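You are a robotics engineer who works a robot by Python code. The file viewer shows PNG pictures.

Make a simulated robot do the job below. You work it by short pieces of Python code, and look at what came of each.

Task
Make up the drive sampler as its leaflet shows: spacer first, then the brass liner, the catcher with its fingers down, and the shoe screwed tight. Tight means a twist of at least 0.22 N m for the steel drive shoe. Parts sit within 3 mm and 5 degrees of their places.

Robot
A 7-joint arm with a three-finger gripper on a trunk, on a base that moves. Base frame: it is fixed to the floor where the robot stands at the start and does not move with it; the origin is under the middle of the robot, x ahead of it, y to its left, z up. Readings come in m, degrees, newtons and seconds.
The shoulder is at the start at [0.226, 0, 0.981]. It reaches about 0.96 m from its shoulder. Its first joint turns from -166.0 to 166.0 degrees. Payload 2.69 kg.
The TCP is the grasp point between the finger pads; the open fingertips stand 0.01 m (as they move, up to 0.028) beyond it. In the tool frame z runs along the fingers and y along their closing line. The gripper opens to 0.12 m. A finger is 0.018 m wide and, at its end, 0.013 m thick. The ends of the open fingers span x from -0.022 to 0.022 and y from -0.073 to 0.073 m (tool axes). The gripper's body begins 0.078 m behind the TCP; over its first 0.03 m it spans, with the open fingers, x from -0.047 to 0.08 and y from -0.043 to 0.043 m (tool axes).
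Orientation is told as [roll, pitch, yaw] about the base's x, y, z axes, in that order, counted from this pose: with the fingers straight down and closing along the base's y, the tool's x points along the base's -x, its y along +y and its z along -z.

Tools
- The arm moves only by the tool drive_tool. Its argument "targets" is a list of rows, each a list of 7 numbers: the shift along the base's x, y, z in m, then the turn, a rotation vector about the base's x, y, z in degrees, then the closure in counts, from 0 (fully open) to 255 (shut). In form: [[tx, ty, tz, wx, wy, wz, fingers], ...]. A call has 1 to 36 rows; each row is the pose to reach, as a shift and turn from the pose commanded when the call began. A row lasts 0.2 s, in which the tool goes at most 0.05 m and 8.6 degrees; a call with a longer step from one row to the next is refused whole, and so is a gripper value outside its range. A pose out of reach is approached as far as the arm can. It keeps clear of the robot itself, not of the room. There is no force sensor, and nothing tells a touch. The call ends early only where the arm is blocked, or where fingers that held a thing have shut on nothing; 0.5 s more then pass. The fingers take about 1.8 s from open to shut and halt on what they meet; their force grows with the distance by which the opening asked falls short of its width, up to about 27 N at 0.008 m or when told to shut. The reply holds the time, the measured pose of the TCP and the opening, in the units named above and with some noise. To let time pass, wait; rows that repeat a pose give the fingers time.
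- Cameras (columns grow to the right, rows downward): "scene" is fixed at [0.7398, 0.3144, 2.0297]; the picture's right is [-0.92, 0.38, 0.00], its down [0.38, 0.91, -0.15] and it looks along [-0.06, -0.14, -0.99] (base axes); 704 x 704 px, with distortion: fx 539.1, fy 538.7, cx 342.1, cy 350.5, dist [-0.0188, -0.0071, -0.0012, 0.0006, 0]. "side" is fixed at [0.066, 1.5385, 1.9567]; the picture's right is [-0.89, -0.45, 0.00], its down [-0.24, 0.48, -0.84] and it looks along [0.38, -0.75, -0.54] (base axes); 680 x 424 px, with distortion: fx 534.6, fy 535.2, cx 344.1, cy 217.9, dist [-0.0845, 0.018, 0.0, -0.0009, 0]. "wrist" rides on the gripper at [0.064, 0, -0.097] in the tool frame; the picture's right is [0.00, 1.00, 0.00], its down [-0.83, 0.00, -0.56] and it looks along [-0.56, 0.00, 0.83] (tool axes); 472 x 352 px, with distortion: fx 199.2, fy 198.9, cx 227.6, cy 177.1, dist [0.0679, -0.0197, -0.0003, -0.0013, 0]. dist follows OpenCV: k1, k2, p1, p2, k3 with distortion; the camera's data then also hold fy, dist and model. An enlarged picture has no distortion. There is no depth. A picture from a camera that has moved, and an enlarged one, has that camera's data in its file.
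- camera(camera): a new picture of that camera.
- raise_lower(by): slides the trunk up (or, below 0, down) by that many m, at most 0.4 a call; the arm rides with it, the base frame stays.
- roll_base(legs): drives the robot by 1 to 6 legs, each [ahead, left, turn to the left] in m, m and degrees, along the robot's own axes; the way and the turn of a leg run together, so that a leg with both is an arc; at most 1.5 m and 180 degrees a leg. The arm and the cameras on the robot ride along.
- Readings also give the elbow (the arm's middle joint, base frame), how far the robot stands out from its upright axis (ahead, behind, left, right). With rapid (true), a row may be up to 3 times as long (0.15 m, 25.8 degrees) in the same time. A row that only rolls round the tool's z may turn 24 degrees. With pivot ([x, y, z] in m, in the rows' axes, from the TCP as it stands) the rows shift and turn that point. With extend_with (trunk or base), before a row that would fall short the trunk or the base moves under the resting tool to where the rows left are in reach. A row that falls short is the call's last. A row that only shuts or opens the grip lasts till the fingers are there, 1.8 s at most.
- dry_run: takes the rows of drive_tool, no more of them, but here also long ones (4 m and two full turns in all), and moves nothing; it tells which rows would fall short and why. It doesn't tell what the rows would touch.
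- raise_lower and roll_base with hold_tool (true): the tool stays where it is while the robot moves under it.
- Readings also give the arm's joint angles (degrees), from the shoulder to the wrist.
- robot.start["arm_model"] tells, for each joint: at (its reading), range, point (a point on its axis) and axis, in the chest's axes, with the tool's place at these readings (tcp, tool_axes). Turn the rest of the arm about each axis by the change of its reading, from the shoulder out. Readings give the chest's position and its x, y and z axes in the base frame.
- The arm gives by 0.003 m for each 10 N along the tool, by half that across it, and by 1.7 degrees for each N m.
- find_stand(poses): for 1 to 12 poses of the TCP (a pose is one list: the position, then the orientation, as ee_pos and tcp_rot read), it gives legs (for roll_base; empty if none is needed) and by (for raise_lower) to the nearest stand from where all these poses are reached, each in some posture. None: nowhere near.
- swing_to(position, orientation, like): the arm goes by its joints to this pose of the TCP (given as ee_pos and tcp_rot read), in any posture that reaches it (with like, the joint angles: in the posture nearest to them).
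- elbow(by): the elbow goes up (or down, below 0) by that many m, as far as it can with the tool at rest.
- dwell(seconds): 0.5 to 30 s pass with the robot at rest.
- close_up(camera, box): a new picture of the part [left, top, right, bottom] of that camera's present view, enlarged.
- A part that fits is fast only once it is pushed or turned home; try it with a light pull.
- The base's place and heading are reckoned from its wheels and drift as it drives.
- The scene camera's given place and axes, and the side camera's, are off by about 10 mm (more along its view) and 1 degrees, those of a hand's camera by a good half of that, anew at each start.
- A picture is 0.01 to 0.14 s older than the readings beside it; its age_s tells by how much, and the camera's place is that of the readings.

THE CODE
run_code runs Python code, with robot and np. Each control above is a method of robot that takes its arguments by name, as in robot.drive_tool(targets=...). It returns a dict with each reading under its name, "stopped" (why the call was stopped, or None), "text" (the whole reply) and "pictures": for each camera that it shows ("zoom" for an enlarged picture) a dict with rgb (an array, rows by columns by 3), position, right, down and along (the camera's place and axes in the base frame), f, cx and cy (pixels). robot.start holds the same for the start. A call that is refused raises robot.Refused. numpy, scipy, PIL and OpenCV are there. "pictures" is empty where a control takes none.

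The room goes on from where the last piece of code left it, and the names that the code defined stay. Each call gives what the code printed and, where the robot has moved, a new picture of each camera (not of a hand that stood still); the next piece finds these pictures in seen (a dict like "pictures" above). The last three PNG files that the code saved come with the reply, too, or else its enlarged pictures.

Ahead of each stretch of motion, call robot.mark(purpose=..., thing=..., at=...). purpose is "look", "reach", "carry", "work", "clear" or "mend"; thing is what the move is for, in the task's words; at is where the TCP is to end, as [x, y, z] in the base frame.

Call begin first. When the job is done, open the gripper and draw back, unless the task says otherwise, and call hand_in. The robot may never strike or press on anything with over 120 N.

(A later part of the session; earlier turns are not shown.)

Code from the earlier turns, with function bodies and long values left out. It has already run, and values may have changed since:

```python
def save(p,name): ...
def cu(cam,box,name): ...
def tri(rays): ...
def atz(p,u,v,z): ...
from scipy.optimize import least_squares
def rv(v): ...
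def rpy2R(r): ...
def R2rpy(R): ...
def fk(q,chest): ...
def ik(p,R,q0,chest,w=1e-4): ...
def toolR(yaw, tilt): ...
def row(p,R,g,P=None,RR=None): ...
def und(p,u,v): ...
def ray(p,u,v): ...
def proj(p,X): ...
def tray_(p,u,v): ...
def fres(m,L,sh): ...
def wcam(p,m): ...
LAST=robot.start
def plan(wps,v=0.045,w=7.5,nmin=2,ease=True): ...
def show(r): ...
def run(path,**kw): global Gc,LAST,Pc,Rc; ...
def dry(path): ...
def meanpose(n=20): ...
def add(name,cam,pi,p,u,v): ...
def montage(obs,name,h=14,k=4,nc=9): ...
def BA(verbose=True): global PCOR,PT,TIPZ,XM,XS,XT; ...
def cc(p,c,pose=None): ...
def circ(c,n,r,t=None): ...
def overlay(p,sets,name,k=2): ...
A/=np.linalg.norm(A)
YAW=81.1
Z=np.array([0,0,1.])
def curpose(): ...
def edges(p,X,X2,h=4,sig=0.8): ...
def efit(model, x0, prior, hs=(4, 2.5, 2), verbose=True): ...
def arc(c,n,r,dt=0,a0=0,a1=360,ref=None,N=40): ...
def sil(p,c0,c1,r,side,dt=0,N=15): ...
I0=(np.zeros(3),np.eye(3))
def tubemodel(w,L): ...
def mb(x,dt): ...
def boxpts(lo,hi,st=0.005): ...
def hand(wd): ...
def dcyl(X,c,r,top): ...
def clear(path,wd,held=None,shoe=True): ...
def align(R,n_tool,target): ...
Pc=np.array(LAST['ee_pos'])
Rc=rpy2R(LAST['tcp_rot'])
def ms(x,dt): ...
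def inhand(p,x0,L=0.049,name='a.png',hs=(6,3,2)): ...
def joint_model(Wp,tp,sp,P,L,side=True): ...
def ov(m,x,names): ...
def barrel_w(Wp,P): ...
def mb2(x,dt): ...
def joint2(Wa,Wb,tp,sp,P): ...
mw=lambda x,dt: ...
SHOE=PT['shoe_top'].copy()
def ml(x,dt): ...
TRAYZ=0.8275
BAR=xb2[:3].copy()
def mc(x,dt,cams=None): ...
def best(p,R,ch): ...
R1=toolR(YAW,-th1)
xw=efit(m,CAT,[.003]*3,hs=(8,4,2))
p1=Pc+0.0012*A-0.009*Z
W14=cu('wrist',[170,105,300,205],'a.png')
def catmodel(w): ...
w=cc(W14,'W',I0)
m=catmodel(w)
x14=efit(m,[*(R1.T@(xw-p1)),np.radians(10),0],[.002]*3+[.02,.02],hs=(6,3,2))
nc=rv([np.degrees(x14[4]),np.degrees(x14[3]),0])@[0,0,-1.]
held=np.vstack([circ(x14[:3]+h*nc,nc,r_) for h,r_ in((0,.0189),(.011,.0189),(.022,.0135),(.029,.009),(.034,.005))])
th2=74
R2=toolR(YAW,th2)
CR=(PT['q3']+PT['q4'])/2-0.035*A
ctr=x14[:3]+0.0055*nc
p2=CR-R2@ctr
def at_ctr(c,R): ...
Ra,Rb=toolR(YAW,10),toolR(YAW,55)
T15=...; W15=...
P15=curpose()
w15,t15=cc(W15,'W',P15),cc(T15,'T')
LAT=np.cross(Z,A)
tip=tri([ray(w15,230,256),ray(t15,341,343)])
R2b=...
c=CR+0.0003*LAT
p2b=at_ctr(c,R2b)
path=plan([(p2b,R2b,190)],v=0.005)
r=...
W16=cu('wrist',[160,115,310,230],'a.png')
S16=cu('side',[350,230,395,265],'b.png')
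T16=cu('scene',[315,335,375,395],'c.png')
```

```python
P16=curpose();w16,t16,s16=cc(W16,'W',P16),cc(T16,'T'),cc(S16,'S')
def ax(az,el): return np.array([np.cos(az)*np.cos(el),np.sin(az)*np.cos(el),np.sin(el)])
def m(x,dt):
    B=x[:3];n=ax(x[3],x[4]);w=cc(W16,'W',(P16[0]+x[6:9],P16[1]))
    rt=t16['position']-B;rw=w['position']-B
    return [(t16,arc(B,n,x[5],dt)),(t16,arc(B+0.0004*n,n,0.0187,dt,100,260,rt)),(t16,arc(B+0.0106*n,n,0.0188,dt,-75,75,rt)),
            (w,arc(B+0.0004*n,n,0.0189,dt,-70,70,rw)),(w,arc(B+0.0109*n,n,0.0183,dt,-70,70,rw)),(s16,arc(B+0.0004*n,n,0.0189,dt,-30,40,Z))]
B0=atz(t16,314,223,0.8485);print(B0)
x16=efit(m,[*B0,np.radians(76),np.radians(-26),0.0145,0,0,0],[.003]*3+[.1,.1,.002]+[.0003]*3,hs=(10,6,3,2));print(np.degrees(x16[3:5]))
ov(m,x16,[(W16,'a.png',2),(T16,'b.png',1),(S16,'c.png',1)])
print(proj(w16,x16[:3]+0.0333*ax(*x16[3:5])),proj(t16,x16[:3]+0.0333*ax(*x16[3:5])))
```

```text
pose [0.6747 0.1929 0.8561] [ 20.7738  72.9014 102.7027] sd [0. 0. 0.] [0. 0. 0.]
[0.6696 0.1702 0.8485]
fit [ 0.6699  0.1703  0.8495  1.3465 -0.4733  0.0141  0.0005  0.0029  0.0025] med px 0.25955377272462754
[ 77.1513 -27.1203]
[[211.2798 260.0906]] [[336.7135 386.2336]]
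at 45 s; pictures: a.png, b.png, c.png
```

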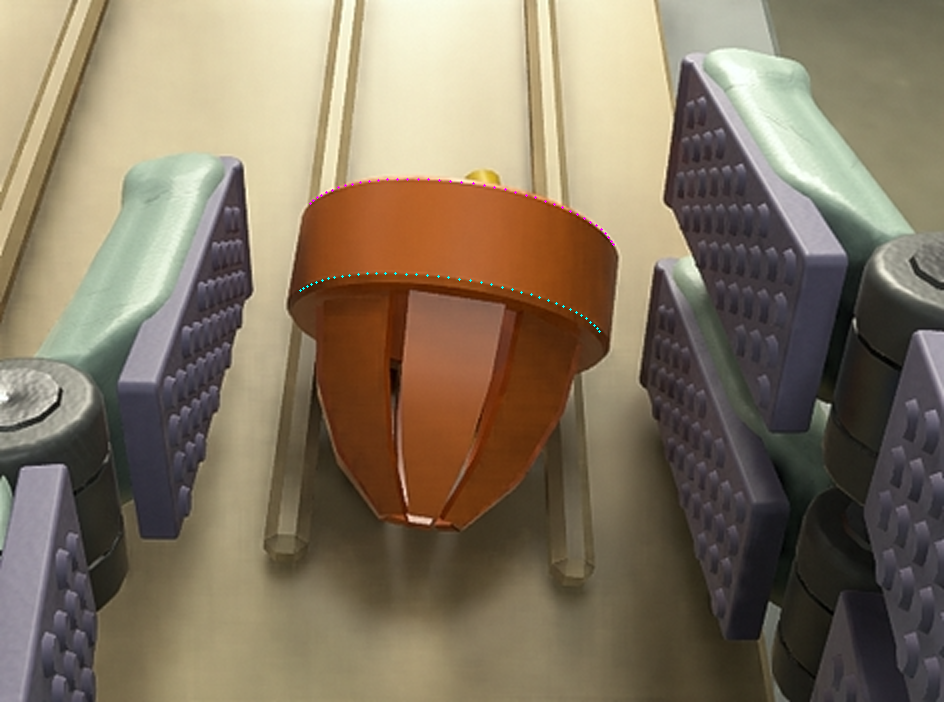

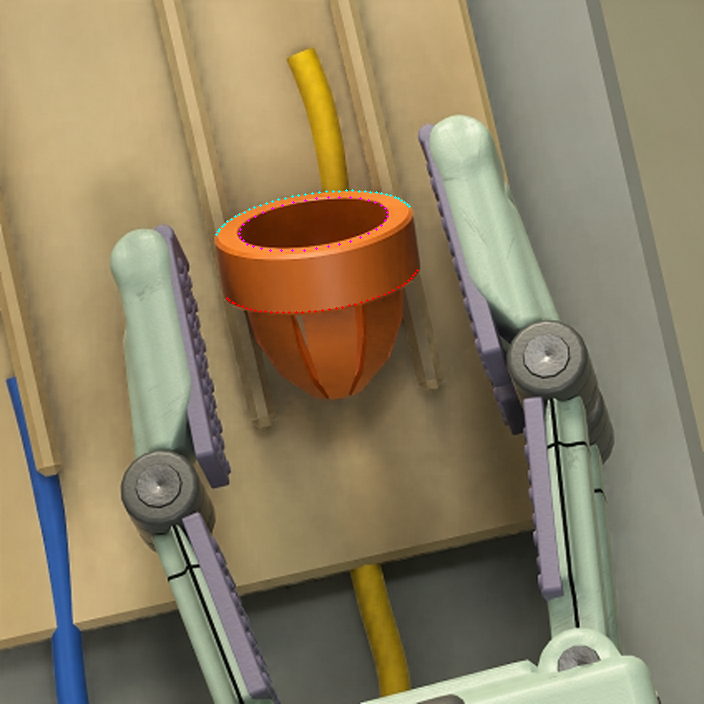

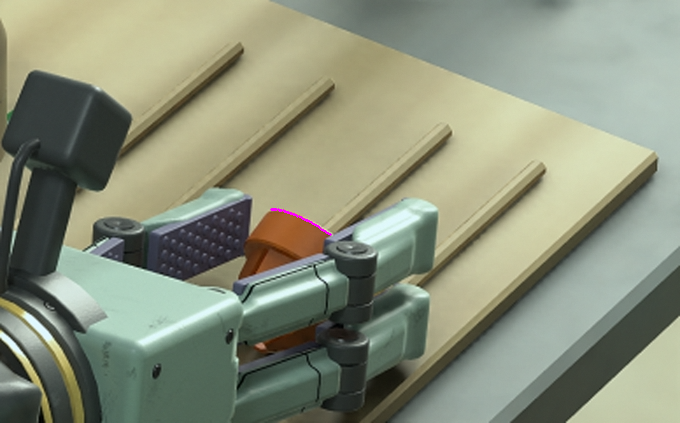

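```python
B=x16[:3].copy();B[2]=0.8492;nw=ax(x16[3],np.radians(-27.5));Y3=np.degrees(x16[3])
R3=rv(6*nw)@toolR(Y3,-43)
if (R3@[0,1,0])[2]<0: R3=rv(-6*nw)@toolR(Y3,-43)
z3=R3[:,2]
p3=B+0.0035*nw-R3@[0,0,0.028-0.0038]
def at_tip(c,R): return np.array(c)-R@[0,0,0.028]
Ra,Rb=toolR(80,58),toolR(79,10)
path=plan([(at_tip(B+[0,0,0.035],Ra),Ra,140),(at_tip(B+[-0.002,-0.008,0.045],Rb),Rb,135),(p3-0.035*z3,R3,135),(p3-0.012*z3,R3,140)],v=0.025,w=7)
clear(path+[(p3,R3,0)],0.055);clear([(p3,R3,0)],0.037);print('wrist',p3-0.2354*z3)
if dry(path+[(p3,R3,140)]):
    robot.mark(purpose='reach',thing='catcher',at=p3.tolist())
    r=run(path)
    W17=cu('wrist',[170,95,300,195],'a.png');S17=cu('side',[350,225,395,265],'b.png');T17=cu('scene',[315,325,375,385],'c.png')
```

```text
fing barrel/shoe/tray/leaflet mm [163.2  73.2   5.8 116.4] at [17  0 20  0] of 21
knuck barrel/shoe/tray/leaflet mm [121.   71.   17.   88.3] at [17 20  0  0] of 21
body barrel/shoe/tray/leaflet mm [ 23.2 100.5  12.7  78.2] at [19 20  0  0] of 21
fing barrel/shoe/tray/leaflet mm [190.1  82.1   4.1 147.9] at [0 0 0 0] of 1
knuck barrel/shoe/tray/leaflet mm [146.9  79.4  32.  174.8] at [0 0 0 0] of 1
body barrel/shoe/tray/leaflet mm [ 23.2 100.5  33.6 213.8] at [0 0 0 0] of 1
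wrist [ 0.64   -0.0015  1.037 ]
21 every row is in reach
t 49.6 pos [0.665, 0.1487, 0.8757] rot [7.2, -42.4, 69.3] w 0.0544 stopped None
 q [-60.3, 116.0, 94.2, 120.8, 98.1, 105.5, 51.1] elbow [0.417, 0.2619, 1.1363] chest [0.1253, -0.0003, 0.9814]
 err mm [-1.2958 -0.272   1.6998] deg [-0.24  0.06 -0.18]
at 50 s; pictures: scene, wrist, side, a.png, b.png, c.png
```

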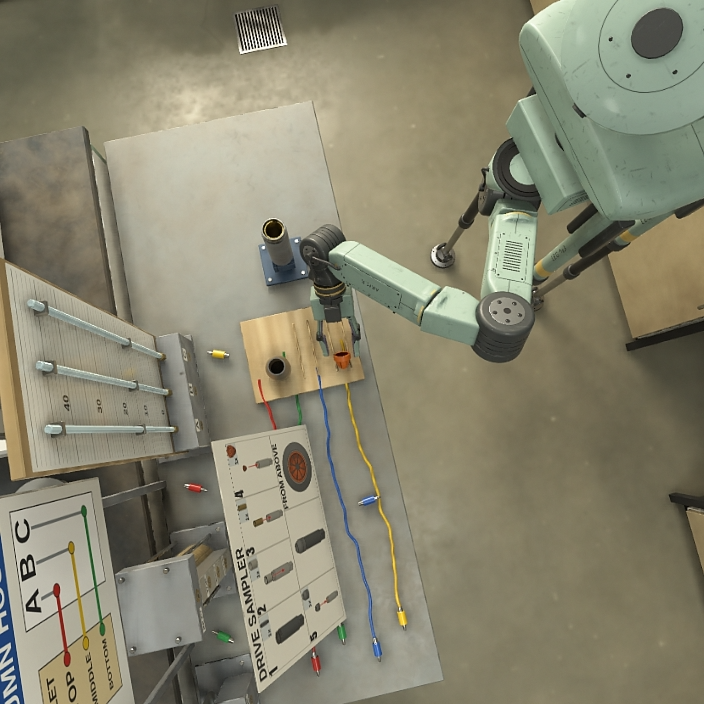

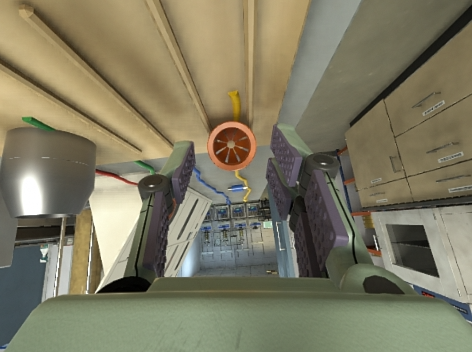

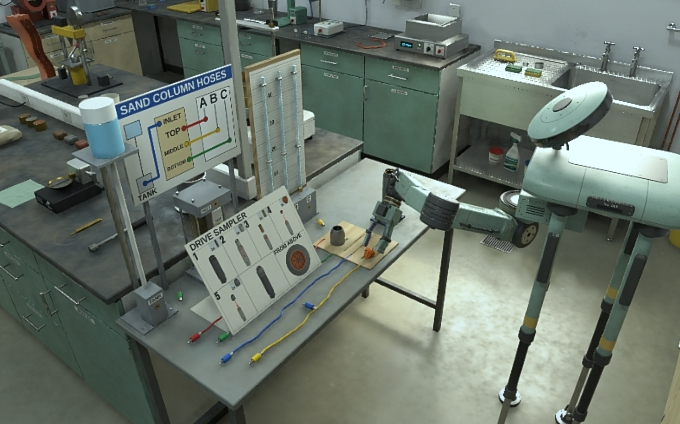

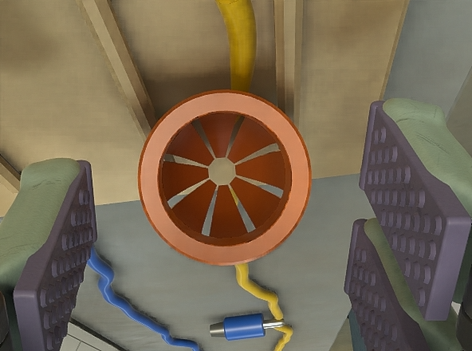

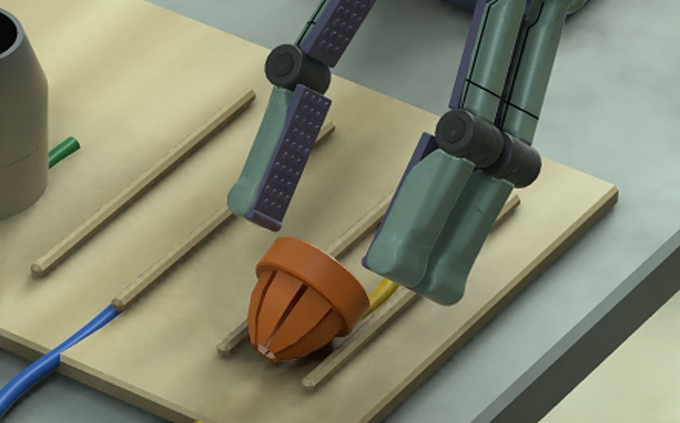

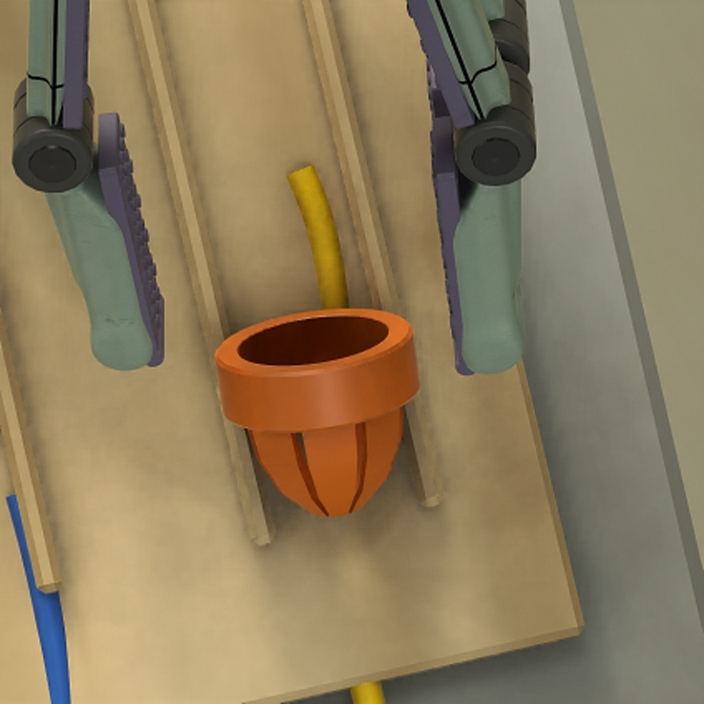

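```python
P17=curpose();t17,s17=cc(T17,'T'),cc(S17,'S')
def m(x,dt):
    B=x[:3];n=ax(x[3],x[4]);w=cc(W17,'W',(P17[0]+x[6:9],P17[1]))
    rt=t17['position']-B;rs=s17['position']-B
    return [(t17,arc(B,n,x[5],dt)),(t17,arc(B+0.0004*n,n,0.0187,dt,100,260,rt)),(t17,arc(B+0.0106*n,n,0.0188,dt,-75,75,rt)),
            (w,arc(B+0.0005*n,n,0.0189,dt)),(w,arc(B,n,x[5],dt)),(w,arc(B+0.0325*n,n,0.0036,dt)),(s17,arc(B+0.0004*n,n,0.0189,dt,-70,70,rs))]
x17=efit(m,[*x16[:6],0,0,0],[.003]*3+[.1,.1,.002]+[.002]*3,hs=(8,5,3,2));print(np.degrees(x17[3:5]))
ov(m,x17,[(W17,'a.png',2),(S17,'c.png',1)])
Bt=P17[1].T@(x17[:3]-P17[0]-x17[6:9]);nt=P17[1].T@ax(*x17[3:5]);print('in tool',Bt,nt,Bt+0.0035*nt)
pp=P17[0]+x17[6:9]
print(proj(s17,pp+np.array([[-.0087,-.0272,.0272],[.0087,-.0272,.0272]])@P17[1].T),proj(t17,pp+np.array([[-.0087,-.0272,.0272],[-.0217,.0272,.0272]])@P17[1].T))
```

```text
pose [0.6668 0.1494 0.8753] [  6.9061 -42.4482  69.8033] sd [0. 0. 0.] [0. 0. 0.]
fit [ 0.6699  0.1702  0.8492  1.3495 -0.465   0.0145 -0.0005 -0.0033  0.0008] med px 0.5269372112317907
[ 77.3189 -26.6432]
in tool [-0.0001 -0.      0.0364] [-0.35    0.0053  0.9367] [-0.0013 -0.      0.0397]
[[256.4516 212.9873]
 [283.4027 226.1727]] [[163.3748 349.9095]
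 [453.7066 360.4381]]
at 50 s; pictures: a.png, c.png
```

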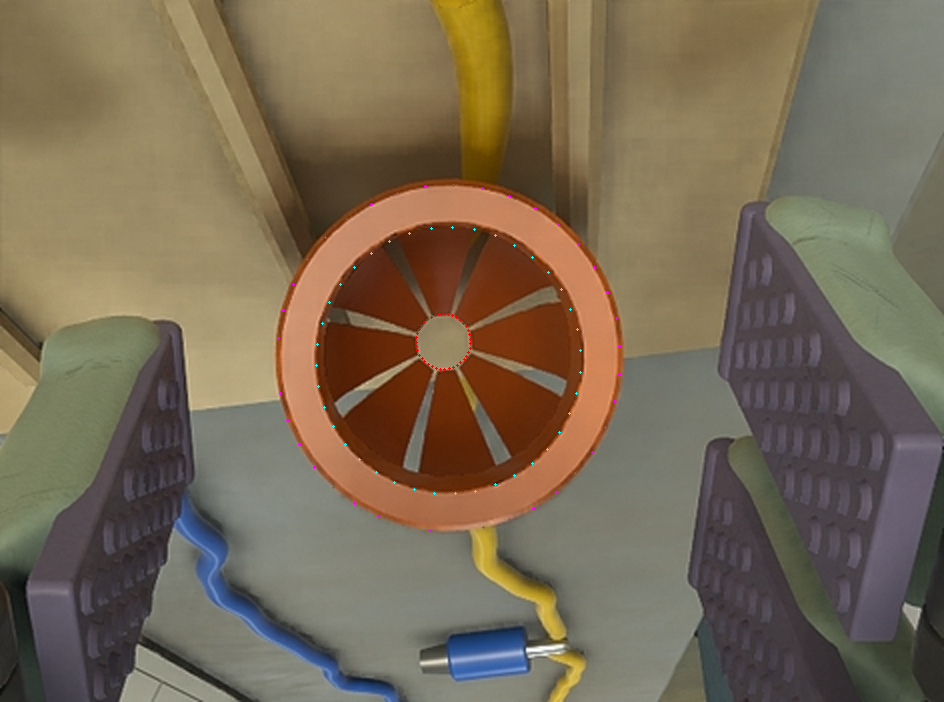

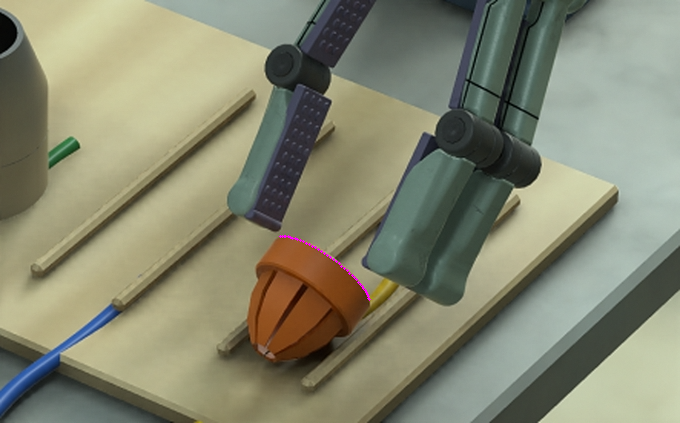

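```python
w17=cc(W17,'W',P17);uvB=proj(cc(W17,'W',(pp,P17[1])),x17[:3])[0]
PX=np.array([[-.0087,-.0272,.0272],[.0087,-.0272,.0272],[-.0217,.0272,.0272]])
def f(d):
    X=P17[0]+d+PX@P17[1].T
    return np.r_[(proj(s17,X[:2])-[[254,217],[280,231]]).ravel()/2,(proj(t17,X[[0,2]])-[[161,363],[457,372]]).ravel()/3,proj(w17,x17[:3]-d)[0]-uvB]
s=least_squares(f,np.zeros(3),x_scale=.001);d=s.x;print(d,s.fun.round(1))
Bt=P17[1].T@(x17[:3]-P17[0]-d);print(Bt,Bt+0.0035*nt)
dt_=Bt+0.0035*nt-[0,0,0.028-0.0036]
p3=Pc+Rc@dt_;print(dt_)
clear([(P17[0]+d+Rc@dt_,P17[1],0)],0.037)
r=run(plan([(p3,Rc,155)],v=0.005)+[(p3,Rc,190)])
W18=cu('wrist',[170,95,300,195],'a.png');S18=cu('side',[350,225,395,265],'b.png');T18=cu('scene',[315,325,375,385],'c.png')
```

```text
[-0.     -0.0013  0.    ] [-0.7  0.4 -0.2 -0.1  1.4 -0.7 -0.6 -0.1  0.2 -0.1]
[ 0.0009 -0.0001  0.0344] [-0.0003 -0.      0.0377]
[-0.0003 -0.      0.0133]
fing barrel/shoe/tray/leaflet mm [190.   82.    4.4 148.1] at [0 0 0 0] of 1
knuck barrel/shoe/tray/leaflet mm [146.9  79.4  32.3 174.9] at [0 0 0 0] of 1
body barrel/shoe/tray/leaflet mm [ 23.7 100.8  34.2 213.9] at [0 0 0 0] of 1
t 51.7 pos [0.668, 0.159, 0.8652] rot [7.2, -42.4, 69.3] w 0.0374 stopped None
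 q [-60.9, 115.4, 95.6, 120.6, 99.7, 104.4, 51.6] elbow [0.4141, 0.2666, 1.1358] chest [0.1253, -0.0003, 0.9814]
 err mm [-0.0011  0.8305  0.6903] deg [-0.24  0.06 -0.18]
at 52 s; pictures: scene, wrist, side, a.png, b.png, c.png
```

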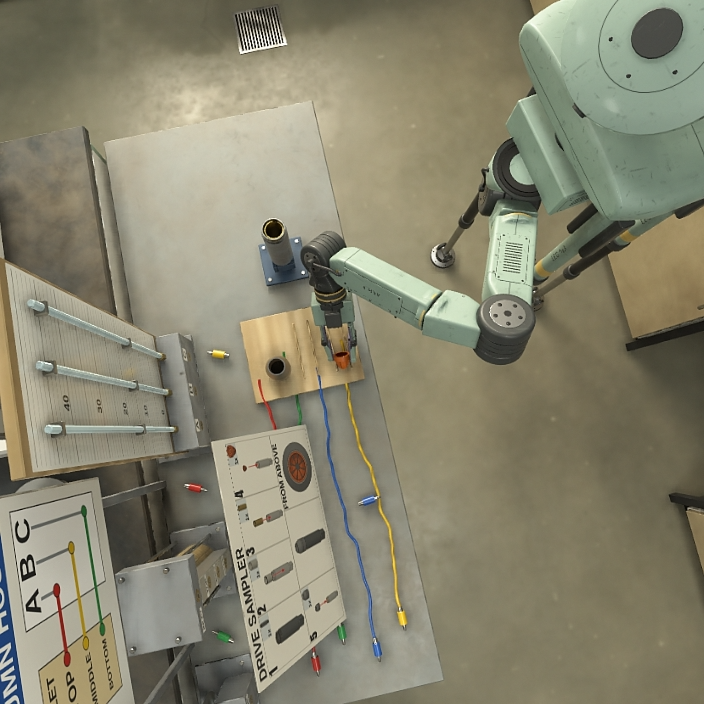

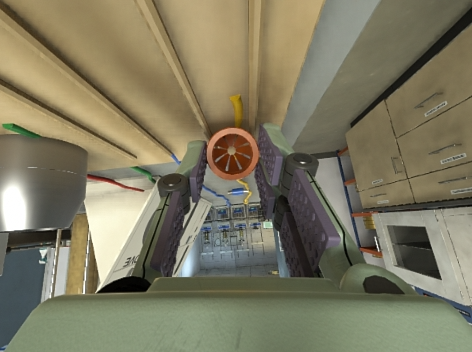

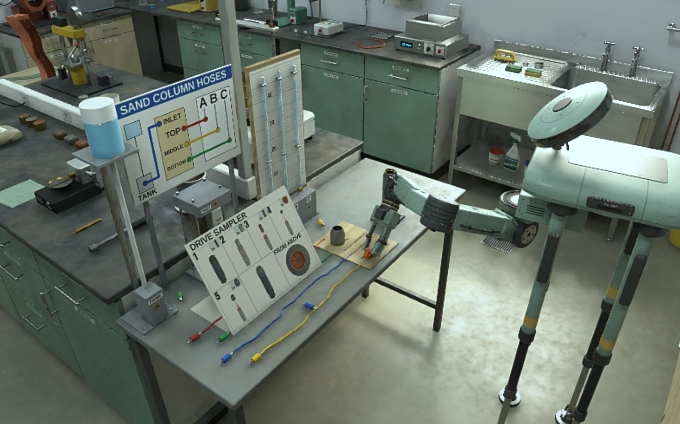

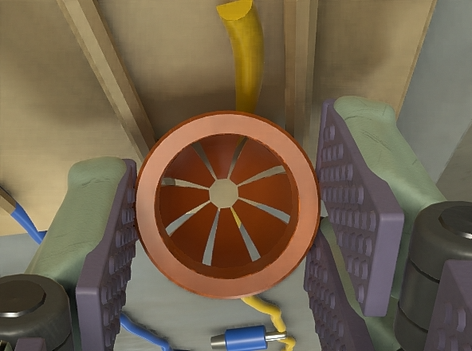

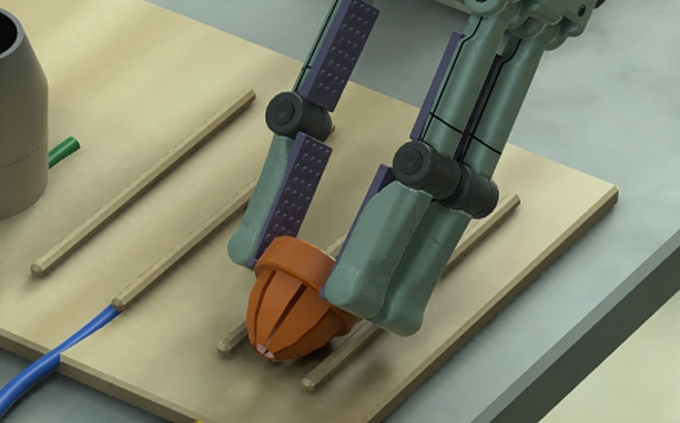

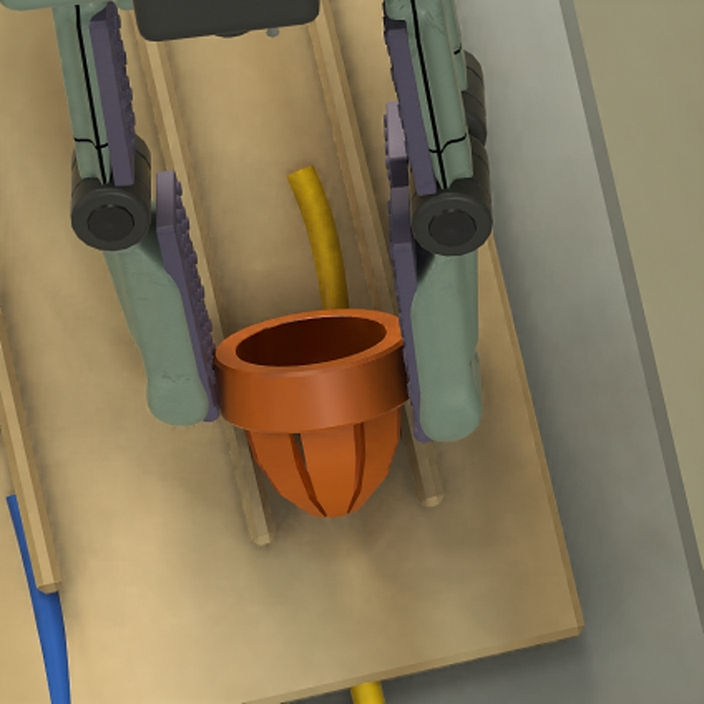

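```python
def catmodel2(w):
    def m(x,dt):
        B=x[:3];n=np.array([x[3],x[4],np.sqrt(1-x[3]**2-x[4]**2)])
        return [(w,arc(B+0.0005*n,n,0.0188,dt)),(w,arc(B,n,0.01455,dt)),(w,arc(B+0.0325*n,n,0.0036,dt))]
    return m
m=catmodel2(cc(W18,'W',I0));x18=efit(m,[*(Bt-dt_),nt[0],nt[1]],[.002]*3+[.03,.03],hs=(6,3,2))
Bh=(x18[:3]+Bt-dt_)/2;nh=np.array([x18[3],x18[4],np.sqrt(1-x18[3]**2-x18[4]**2)]);print(Bh,nh)
held=np.vstack([circ(Bh+h*nh,nh,r_) for h,r_ in((0,.0189),(.011,.0189),(.022,.0135),(.029,.009),(.034,.005))])
Rf=align(toolR(85,20),nh,-Z)
def at_B(c,R): return np.array(c)-R@Bh
BC=np.array([0.7126,-0.0855,1.0293])
Ra,Rb,Rd=toolR(76,-36),toolR(79,-8),toolR(84,17)
path=plan([(at_B(B+[0,-0.005,0.03],Ra),Ra,190),(at_B([0.685,0.085,1.01],Rb),Rb,190),(at_B([0.709,-0.045,1.085],Rd),Rd,190),(at_B(BC+0.05*Z,Rf),Rf,190),(at_B(BC+0.026*Z,Rf),Rf,190)],v=0.024,w=6)
clear(path[:-3],0.037,held)
if dry(path):
    robot.mark(purpose='carry',thing='catcher',at=at_B(BC+0.013*Z,Rf).tolist())
    r=run(path)
    W19=cu('wrist',[170,95,300,195],'a.png');S19=cu('side',[365,145,415,190],'b.png');T19=cu('scene',[245,195,305,255],'c.png')
```

```text
fit [ 0.0007  0.0001  0.0221 -0.3572  0.0067] med px 0.49262985770500933
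[0.0009 0.0001 0.0216] [-0.3572  0.0067  0.934 ]
fing barrel/shoe/tray/leaflet mm [ 41.8  82.1   7.7 148.1] at [18  0  0  0] of 19
knuck barrel/shoe/tray/leaflet mm [ 81.2  80.1  36.  175.1] at [18  0  0  0] of 19
body barrel/shoe/tray/leaflet mm [ 25.8 102.8  39.8 213.5] at [0 0 0 0] of 19
held barrel/shoe/tray/leaflet mm [ 19.3  94.7   2.9 146. ] at [18  2  0  0] of 19
22 every row is in reach
t 56.6 pos [0.7138, -0.0765, 1.0746] rot [-0.3, 21.1, 85.1] w 0.0374 stopped None
 q [-47.0, 112.6, 66.0, 83.4, 52.3, 99.8, 44.1] elbow [0.47, 0.2179, 1.133] chest [0.1253, -0.0003, 0.9814]
 err mm [ 0.5329  0.4139 -0.5581] deg [-0.16  0.12  0.2 ]
at 57 s; pictures: scene, wrist, side, a.png, b.png, c.png
```

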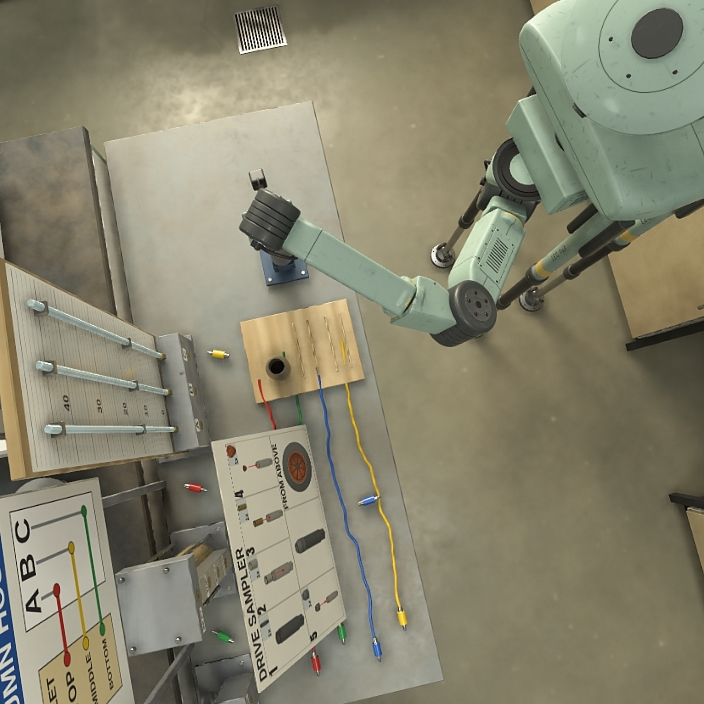

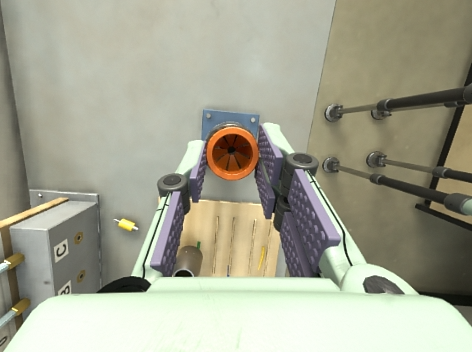

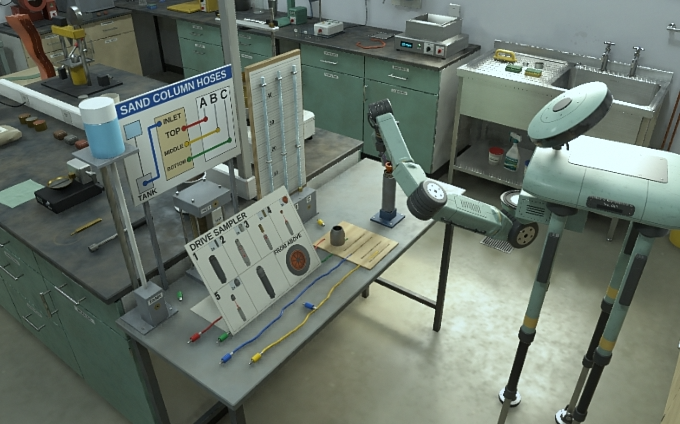

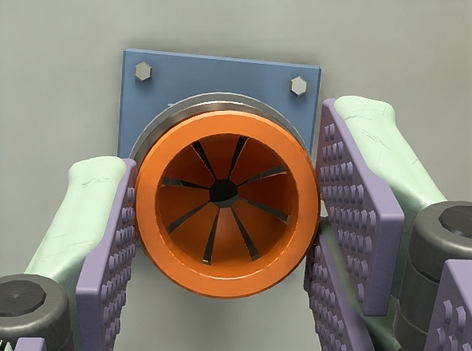

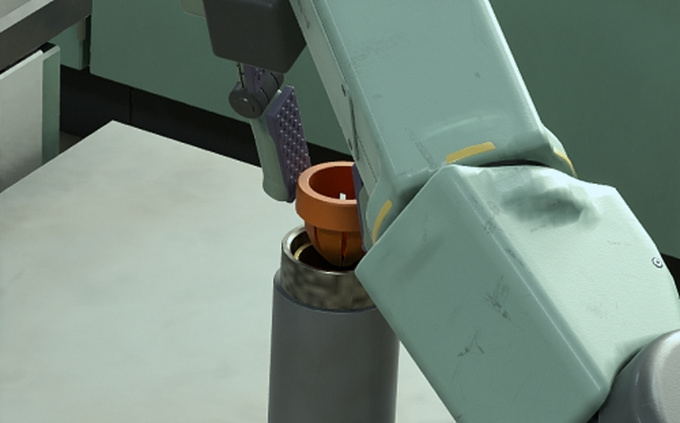

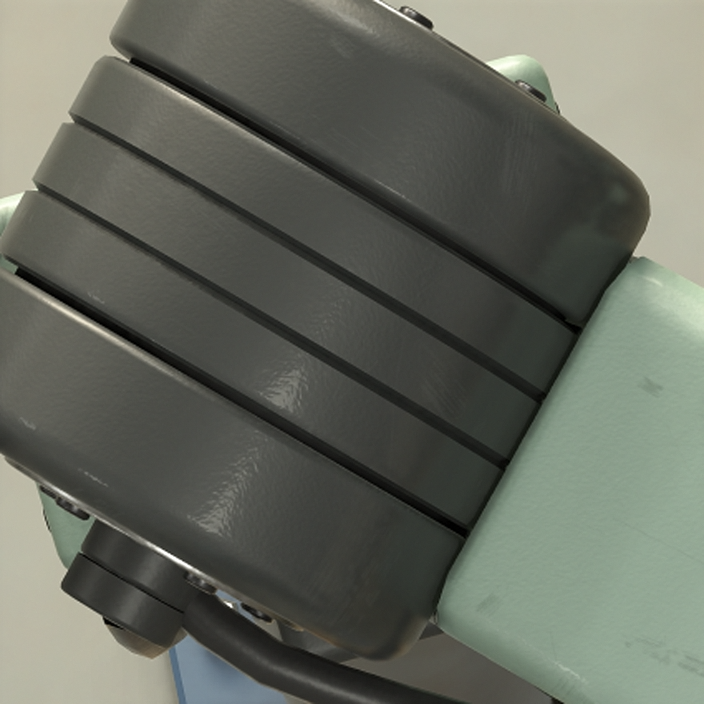

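```python
P19=curpose();W19b=cu('wrist',[188,115,278,186],'x.png');S19b=cu('side',[376,158,404,182],'x.png');s19=cc(S19b,'S')
def m(x,dt):
    w=cc(W19b,'W',(P19[0]+x[5:8],P19[1]));B=x[:3];n=np.array([x[3],x[4],-1]);n/=np.linalg.norm(n);rw=w['position']-BAR;rs=s19['position']-B
    return [(w,arc(B+0.0005*n,n,0.0188,dt)),(w,arc(B,n,0.01455,dt)),(w,arc(B+0.0325*n,n,0.0036,dt)),(w,arc(BAR-0.0160*Z,Z,0.0254,dt,-50,50,rw)),(w,arc(BAR-0.0002*Z,Z,0.0226,dt,-35,35,rw)),
            (s19,arc(B,n,0.01455,dt,-190,20,rs)),(s19,arc(B+0.0106*n,n,0.0189,dt,-20,80,rs)),(s19,arc(B+0.0003*n,n,0.0188,dt,100,190,rs))]
x0=np.r_[P19[0]+P19[1]@Bh,0,0,0,0,0]
ov(m,x0,[(S19b,'c.png',1)])
m_=m
def m(x,dt):
    o=m_(x,dt);B=x[:3];n=np.array([x[3],x[4],-1]);o[5]=(s19,arc(B,n,0.01455,dt,-20,190,s19['position']-B));return o
x19=efit(m,x0,[.003]*3+[.03,.03]+[.002]*3,hs=(8,5,3,2));print('offset',(x19[:3]-BAR)*1000,np.degrees(x19[3:5]))
ov(m,x19,[(W19b,'a.png',2),(S19b,'b.png',2)])
```

```text
pose [ 0.7132 -0.0767  1.0769] [-0.1051 21.1656 85.2776] sd [0. 0. 0.] [0. 0. 0.]
fit [ 0.7122 -0.0862  1.0566  0.0007  0.0089 -0.0004 -0.0005  0.0013] med px 0.5070637921207473
offset [-0.4596 -1.1556 27.1228] [0.0405 0.5079]
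at 57 s; pictures: c.png, a.png, b.png
```

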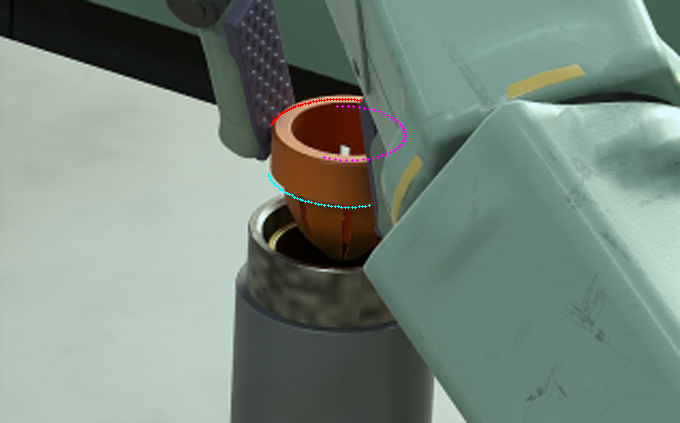

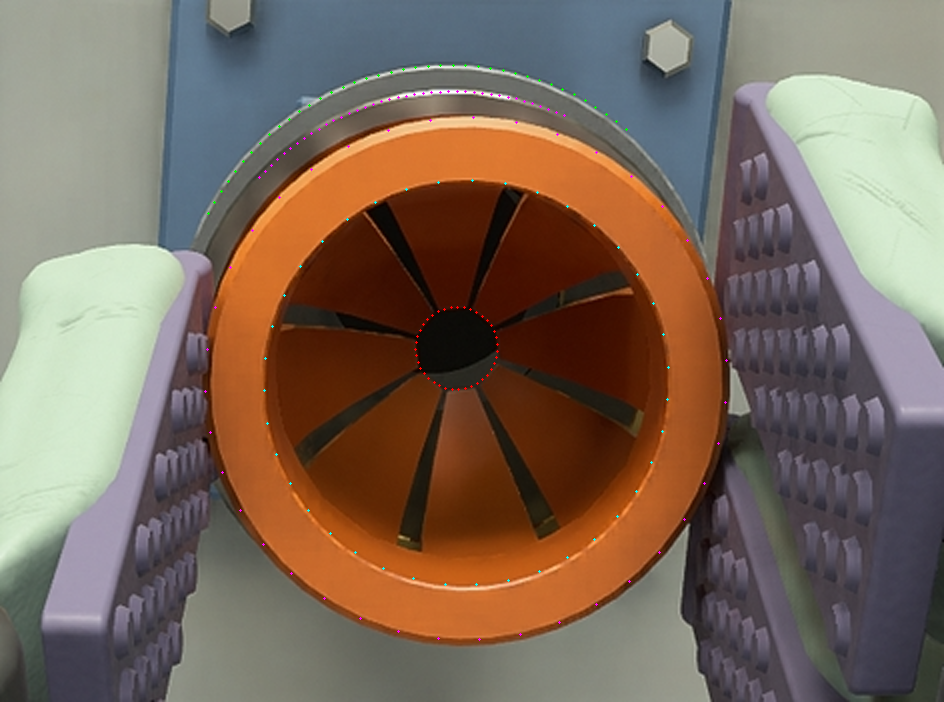

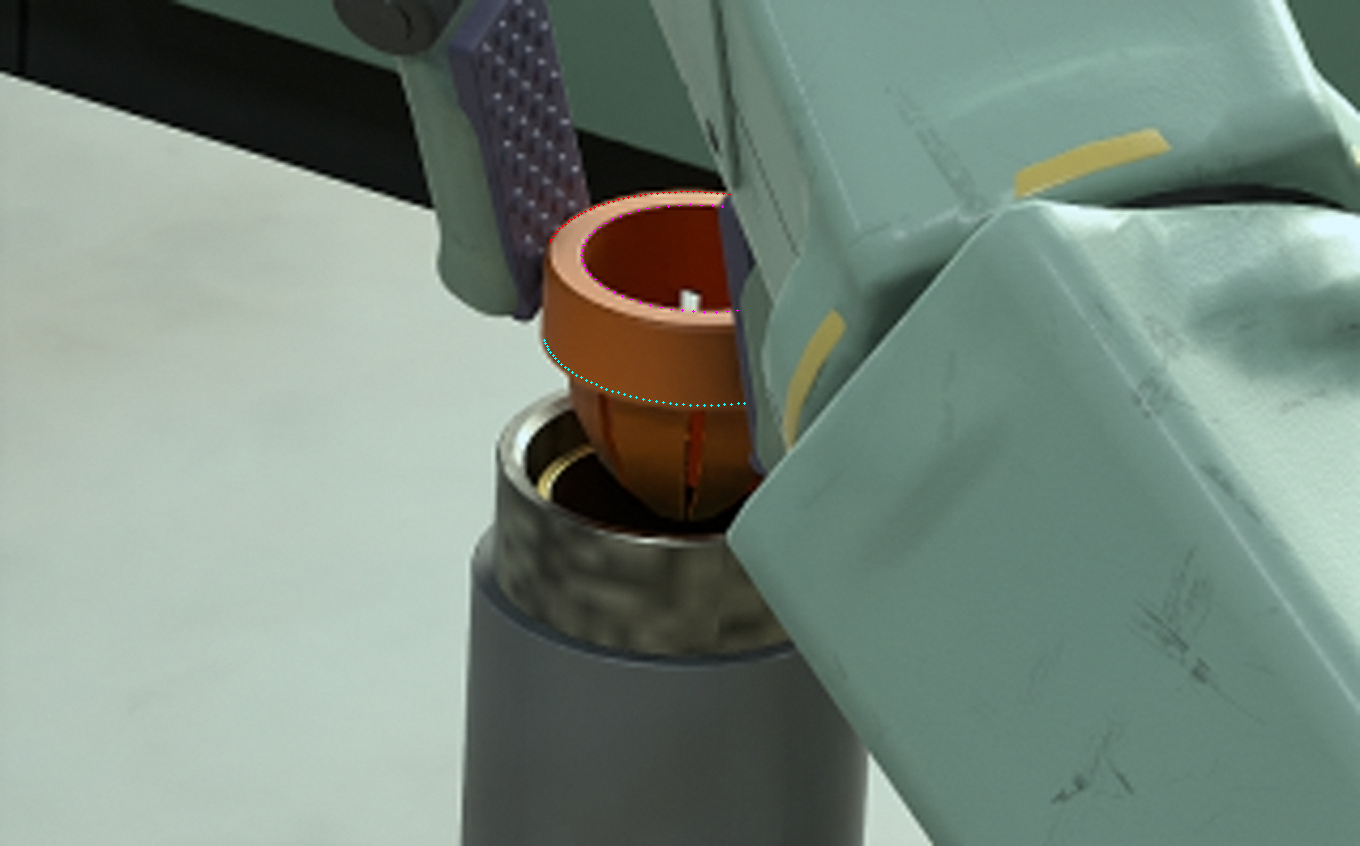

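```python
p0=Pc+[0.0004,0.0010,0]
r=run([(p0-dz*Z,Rc,190) for dz in (0.002,0.005,0.008,0.011,0.013,0.0143)])
W20=cu('wrist',[188,115,278,186],'x.png');S20=cu('side',[376,158,404,182],'x.png')
P20=curpose();W19b,s19,P19=W20,cc(S20,'S'),P20
x20=efit(m,np.r_[x19[:3]+[0.0004,0.001,-0.0143],x19[3:]],[.003]*3+[.03,.03]+[.002]*3,hs=(8,5,3,2));off=(x20[:3]-BAR)*1000;print('offset',off,np.degrees(x20[3:5]))
ov(m,x20,[(S20,'c.png',1)])
if np.linalg.norm(off[:2])<0.9 and not r['stopped']:
    robot.mark(purpose='clear',thing='catcher',at=Pc.tolist())
    r=run([(Pc,Rc,160)])
W21=cu('wrist',[188,115,278,186],'a.png');S21=cu('side',[376,158,404,182],'b.png')
```

```text
t 58.0 pos [0.714, -0.0759, 1.061] rot [-0.3, 21.0, 85.1] w 0.0374 stopped None
 q [-47.6, 111.4, 66.6, 85.1, 53.1, 98.6, 44.0] elbow [0.4735, 0.2198, 1.1245] chest [0.1253, -0.0003, 0.9814]
 err mm [0.3329 0.0139 0.1419] deg [-0.06  0.11  0.2 ]
pose [ 0.7137 -0.0761  1.0625] [-0.2285 21.1462 85.2839] sd [0. 0. 0.] [0. 0. 0.]
fit [ 0.713  -0.0853  1.0428  0.0011  0.0084  0.     -0.0003  0.0018] med px 0.6142510551573213
offset [ 0.3895 -0.248  13.3541] [0.0637 0.4819]
t 58.6 pos [0.7141, -0.0758, 1.0609] rot [-0.3, 21.0, 85.1] w 0.0444 stopped None
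 q [-47.6, 111.4, 66.6, 85.1, 53.1, 98.6, 44.1] elbow [0.4735, 0.2198, 1.1245] chest [0.1253, -0.0003, 0.9814]
 err mm [0.4329 0.1139 0.0419] deg [-0.06  0.11  0.2 ]
at 59 s; pictures: scene, wrist, side, c.png, a.png, b.png
```

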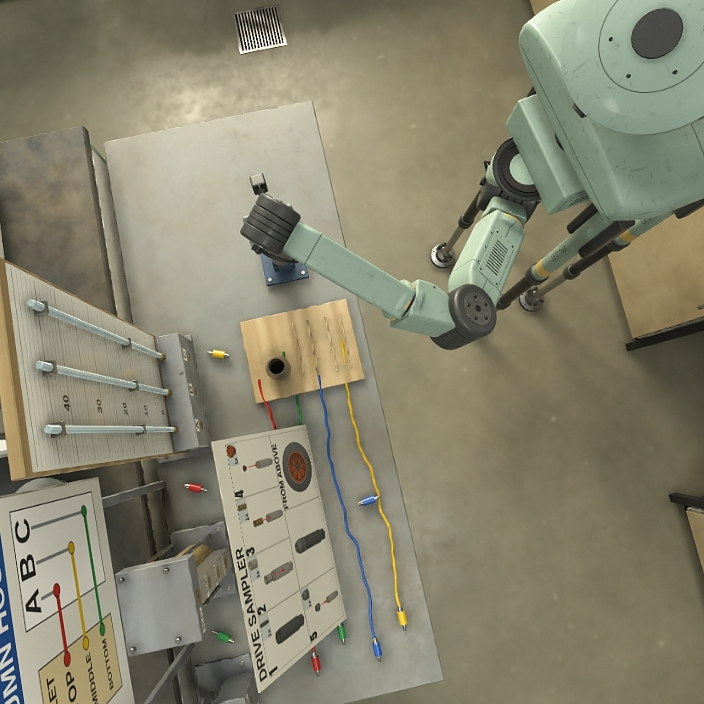

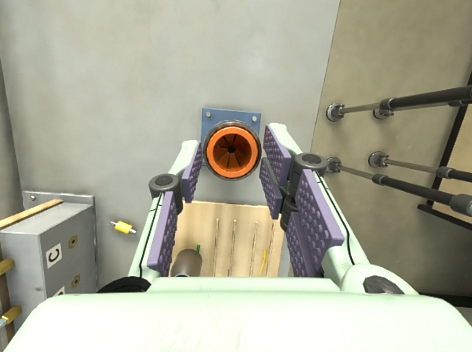

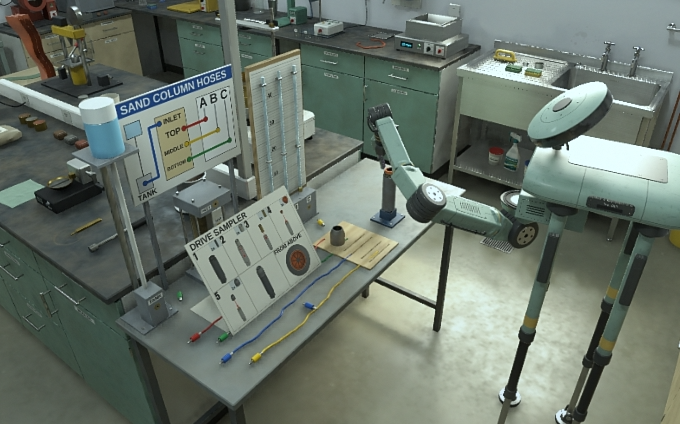

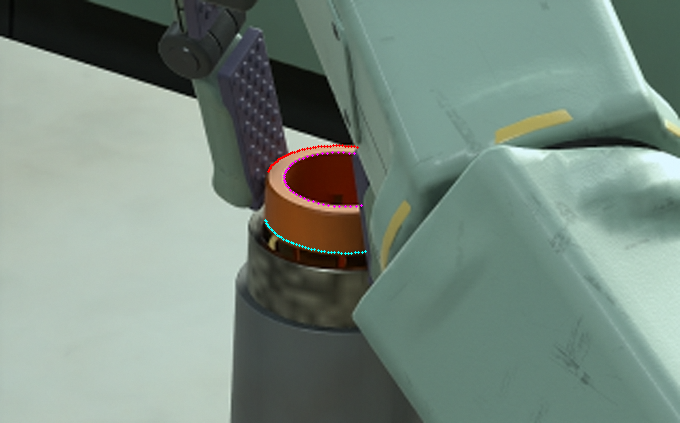

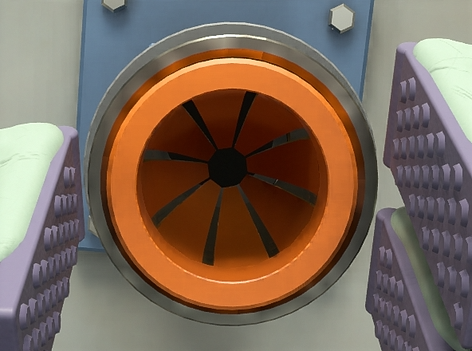

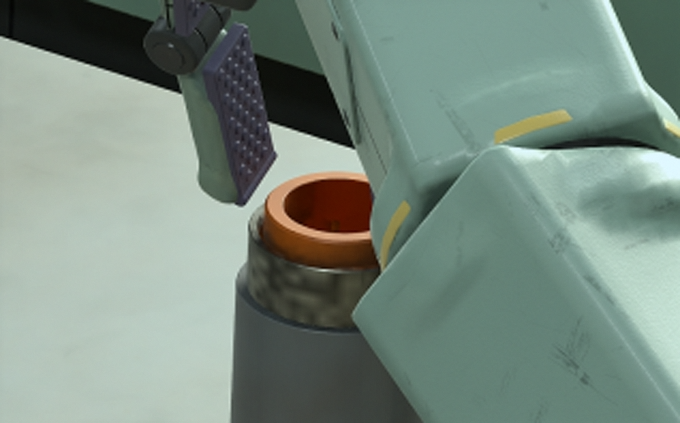

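```python
TSh=cu('scene',[255,348,300,392],'x.png');SSh=cu('side',[322,218,355,250],'x.png');tsh,ssh=cc(TSh,'T'),cc(SSh,'S')
def msh(x,dt):
    T=x[:3];o=[]
    for p in(tsh,ssh): o+=[(p,arc(T,Z,x[3],dt))]
    o+=[(ssh,sil(ssh,T-0.055*Z,T-0.025*Z,x[4],sg,dt)) for sg in(1,-1)]+[(ssh,arc(T-x[5]*Z,Z,x[4],dt,-80,0,ssh['position']-T))]
    return o
xsh=efit(msh,[*SHOE,0.0168,0.027,0.060],[.002]*6,hs=(6,3,2));SHOE=xsh[:3].copy();ov(msh,xsh,[(SSh,'c.png',1)])
robot.mark(purpose='clear',thing='catcher',at=(Pc+0.05*Z).tolist())
c0=np.array(LAST['chest position'])
r=robot.raise_lower(by=0.05);LAST=r;show(r);print(r['text'])
Pc=Pc+[0,0,0.05]
g=np.r_[SHOE[:2],TRAYZ+0.013+0.0272];Rg=toolR(190,0)
path=plan([([0.775,0.06,1.05],toolR(135,8),110),(g+0.075*Z,toolR(185,0),95),(g,Rg,105)],v=0.03)
clear(path,0.072);dry(path)
```

```text
fit [0.8118 0.1479 0.8874 0.0167 0.027  0.0599] med px 0.2691567286615886
t 59.8 pos [0.7122, -0.0757, 1.1099] rot [-0.2, 21.0, 85.1] w 0.0444 stopped None
 q [-47.8, 111.8, 66.9, 85.1, 52.7, 98.5, 44.2] elbow [0.4704, 0.2213, 1.1747] chest [0.1267, 0.0013, 1.0277]
time_s: 59.8
ee_pos: [0.7122, -0.0757, 1.1099]
tcp_rot: [-0.2, 21.0, 85.1]
grip_width: 0.0444
joint angles: [-47.8, 111.8, 66.9, 85.1, 52.7, 98.5, 44.2]
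elbow: [0.4704, 0.2213, 1.1747]
trunk travel left (down, up): [-0.607, 0.006]
robot x, y, heading: [-0.0001, 0.0024, -0.1]
stands out: [0.772, 0.306, 0.306, 0.306]
chest position: [0.1267, 0.0013, 1.0277]
chest axes: [[1.0, 0.0, -0.0002], [0.0, 1.0, 0.0], [0.0002, 0.0, 1.0]]
fing barrel/shoe/tray/leaflet mm [42.5  7.  14.9 79.5] at [ 4 17 17 16] of 18
knuck barrel/shoe/tray/leaflet mm [76.8 13.  54.9 74.9] at [ 5 17 17 17] of 18
body barrel/shoe/tray/leaflet mm [135.2  58.3 118.2  78.4] at [ 6 17 17 17] of 18
18 every row is in reach
at 60 s; pictures: scene, wrist, side, x.png, c.png
```

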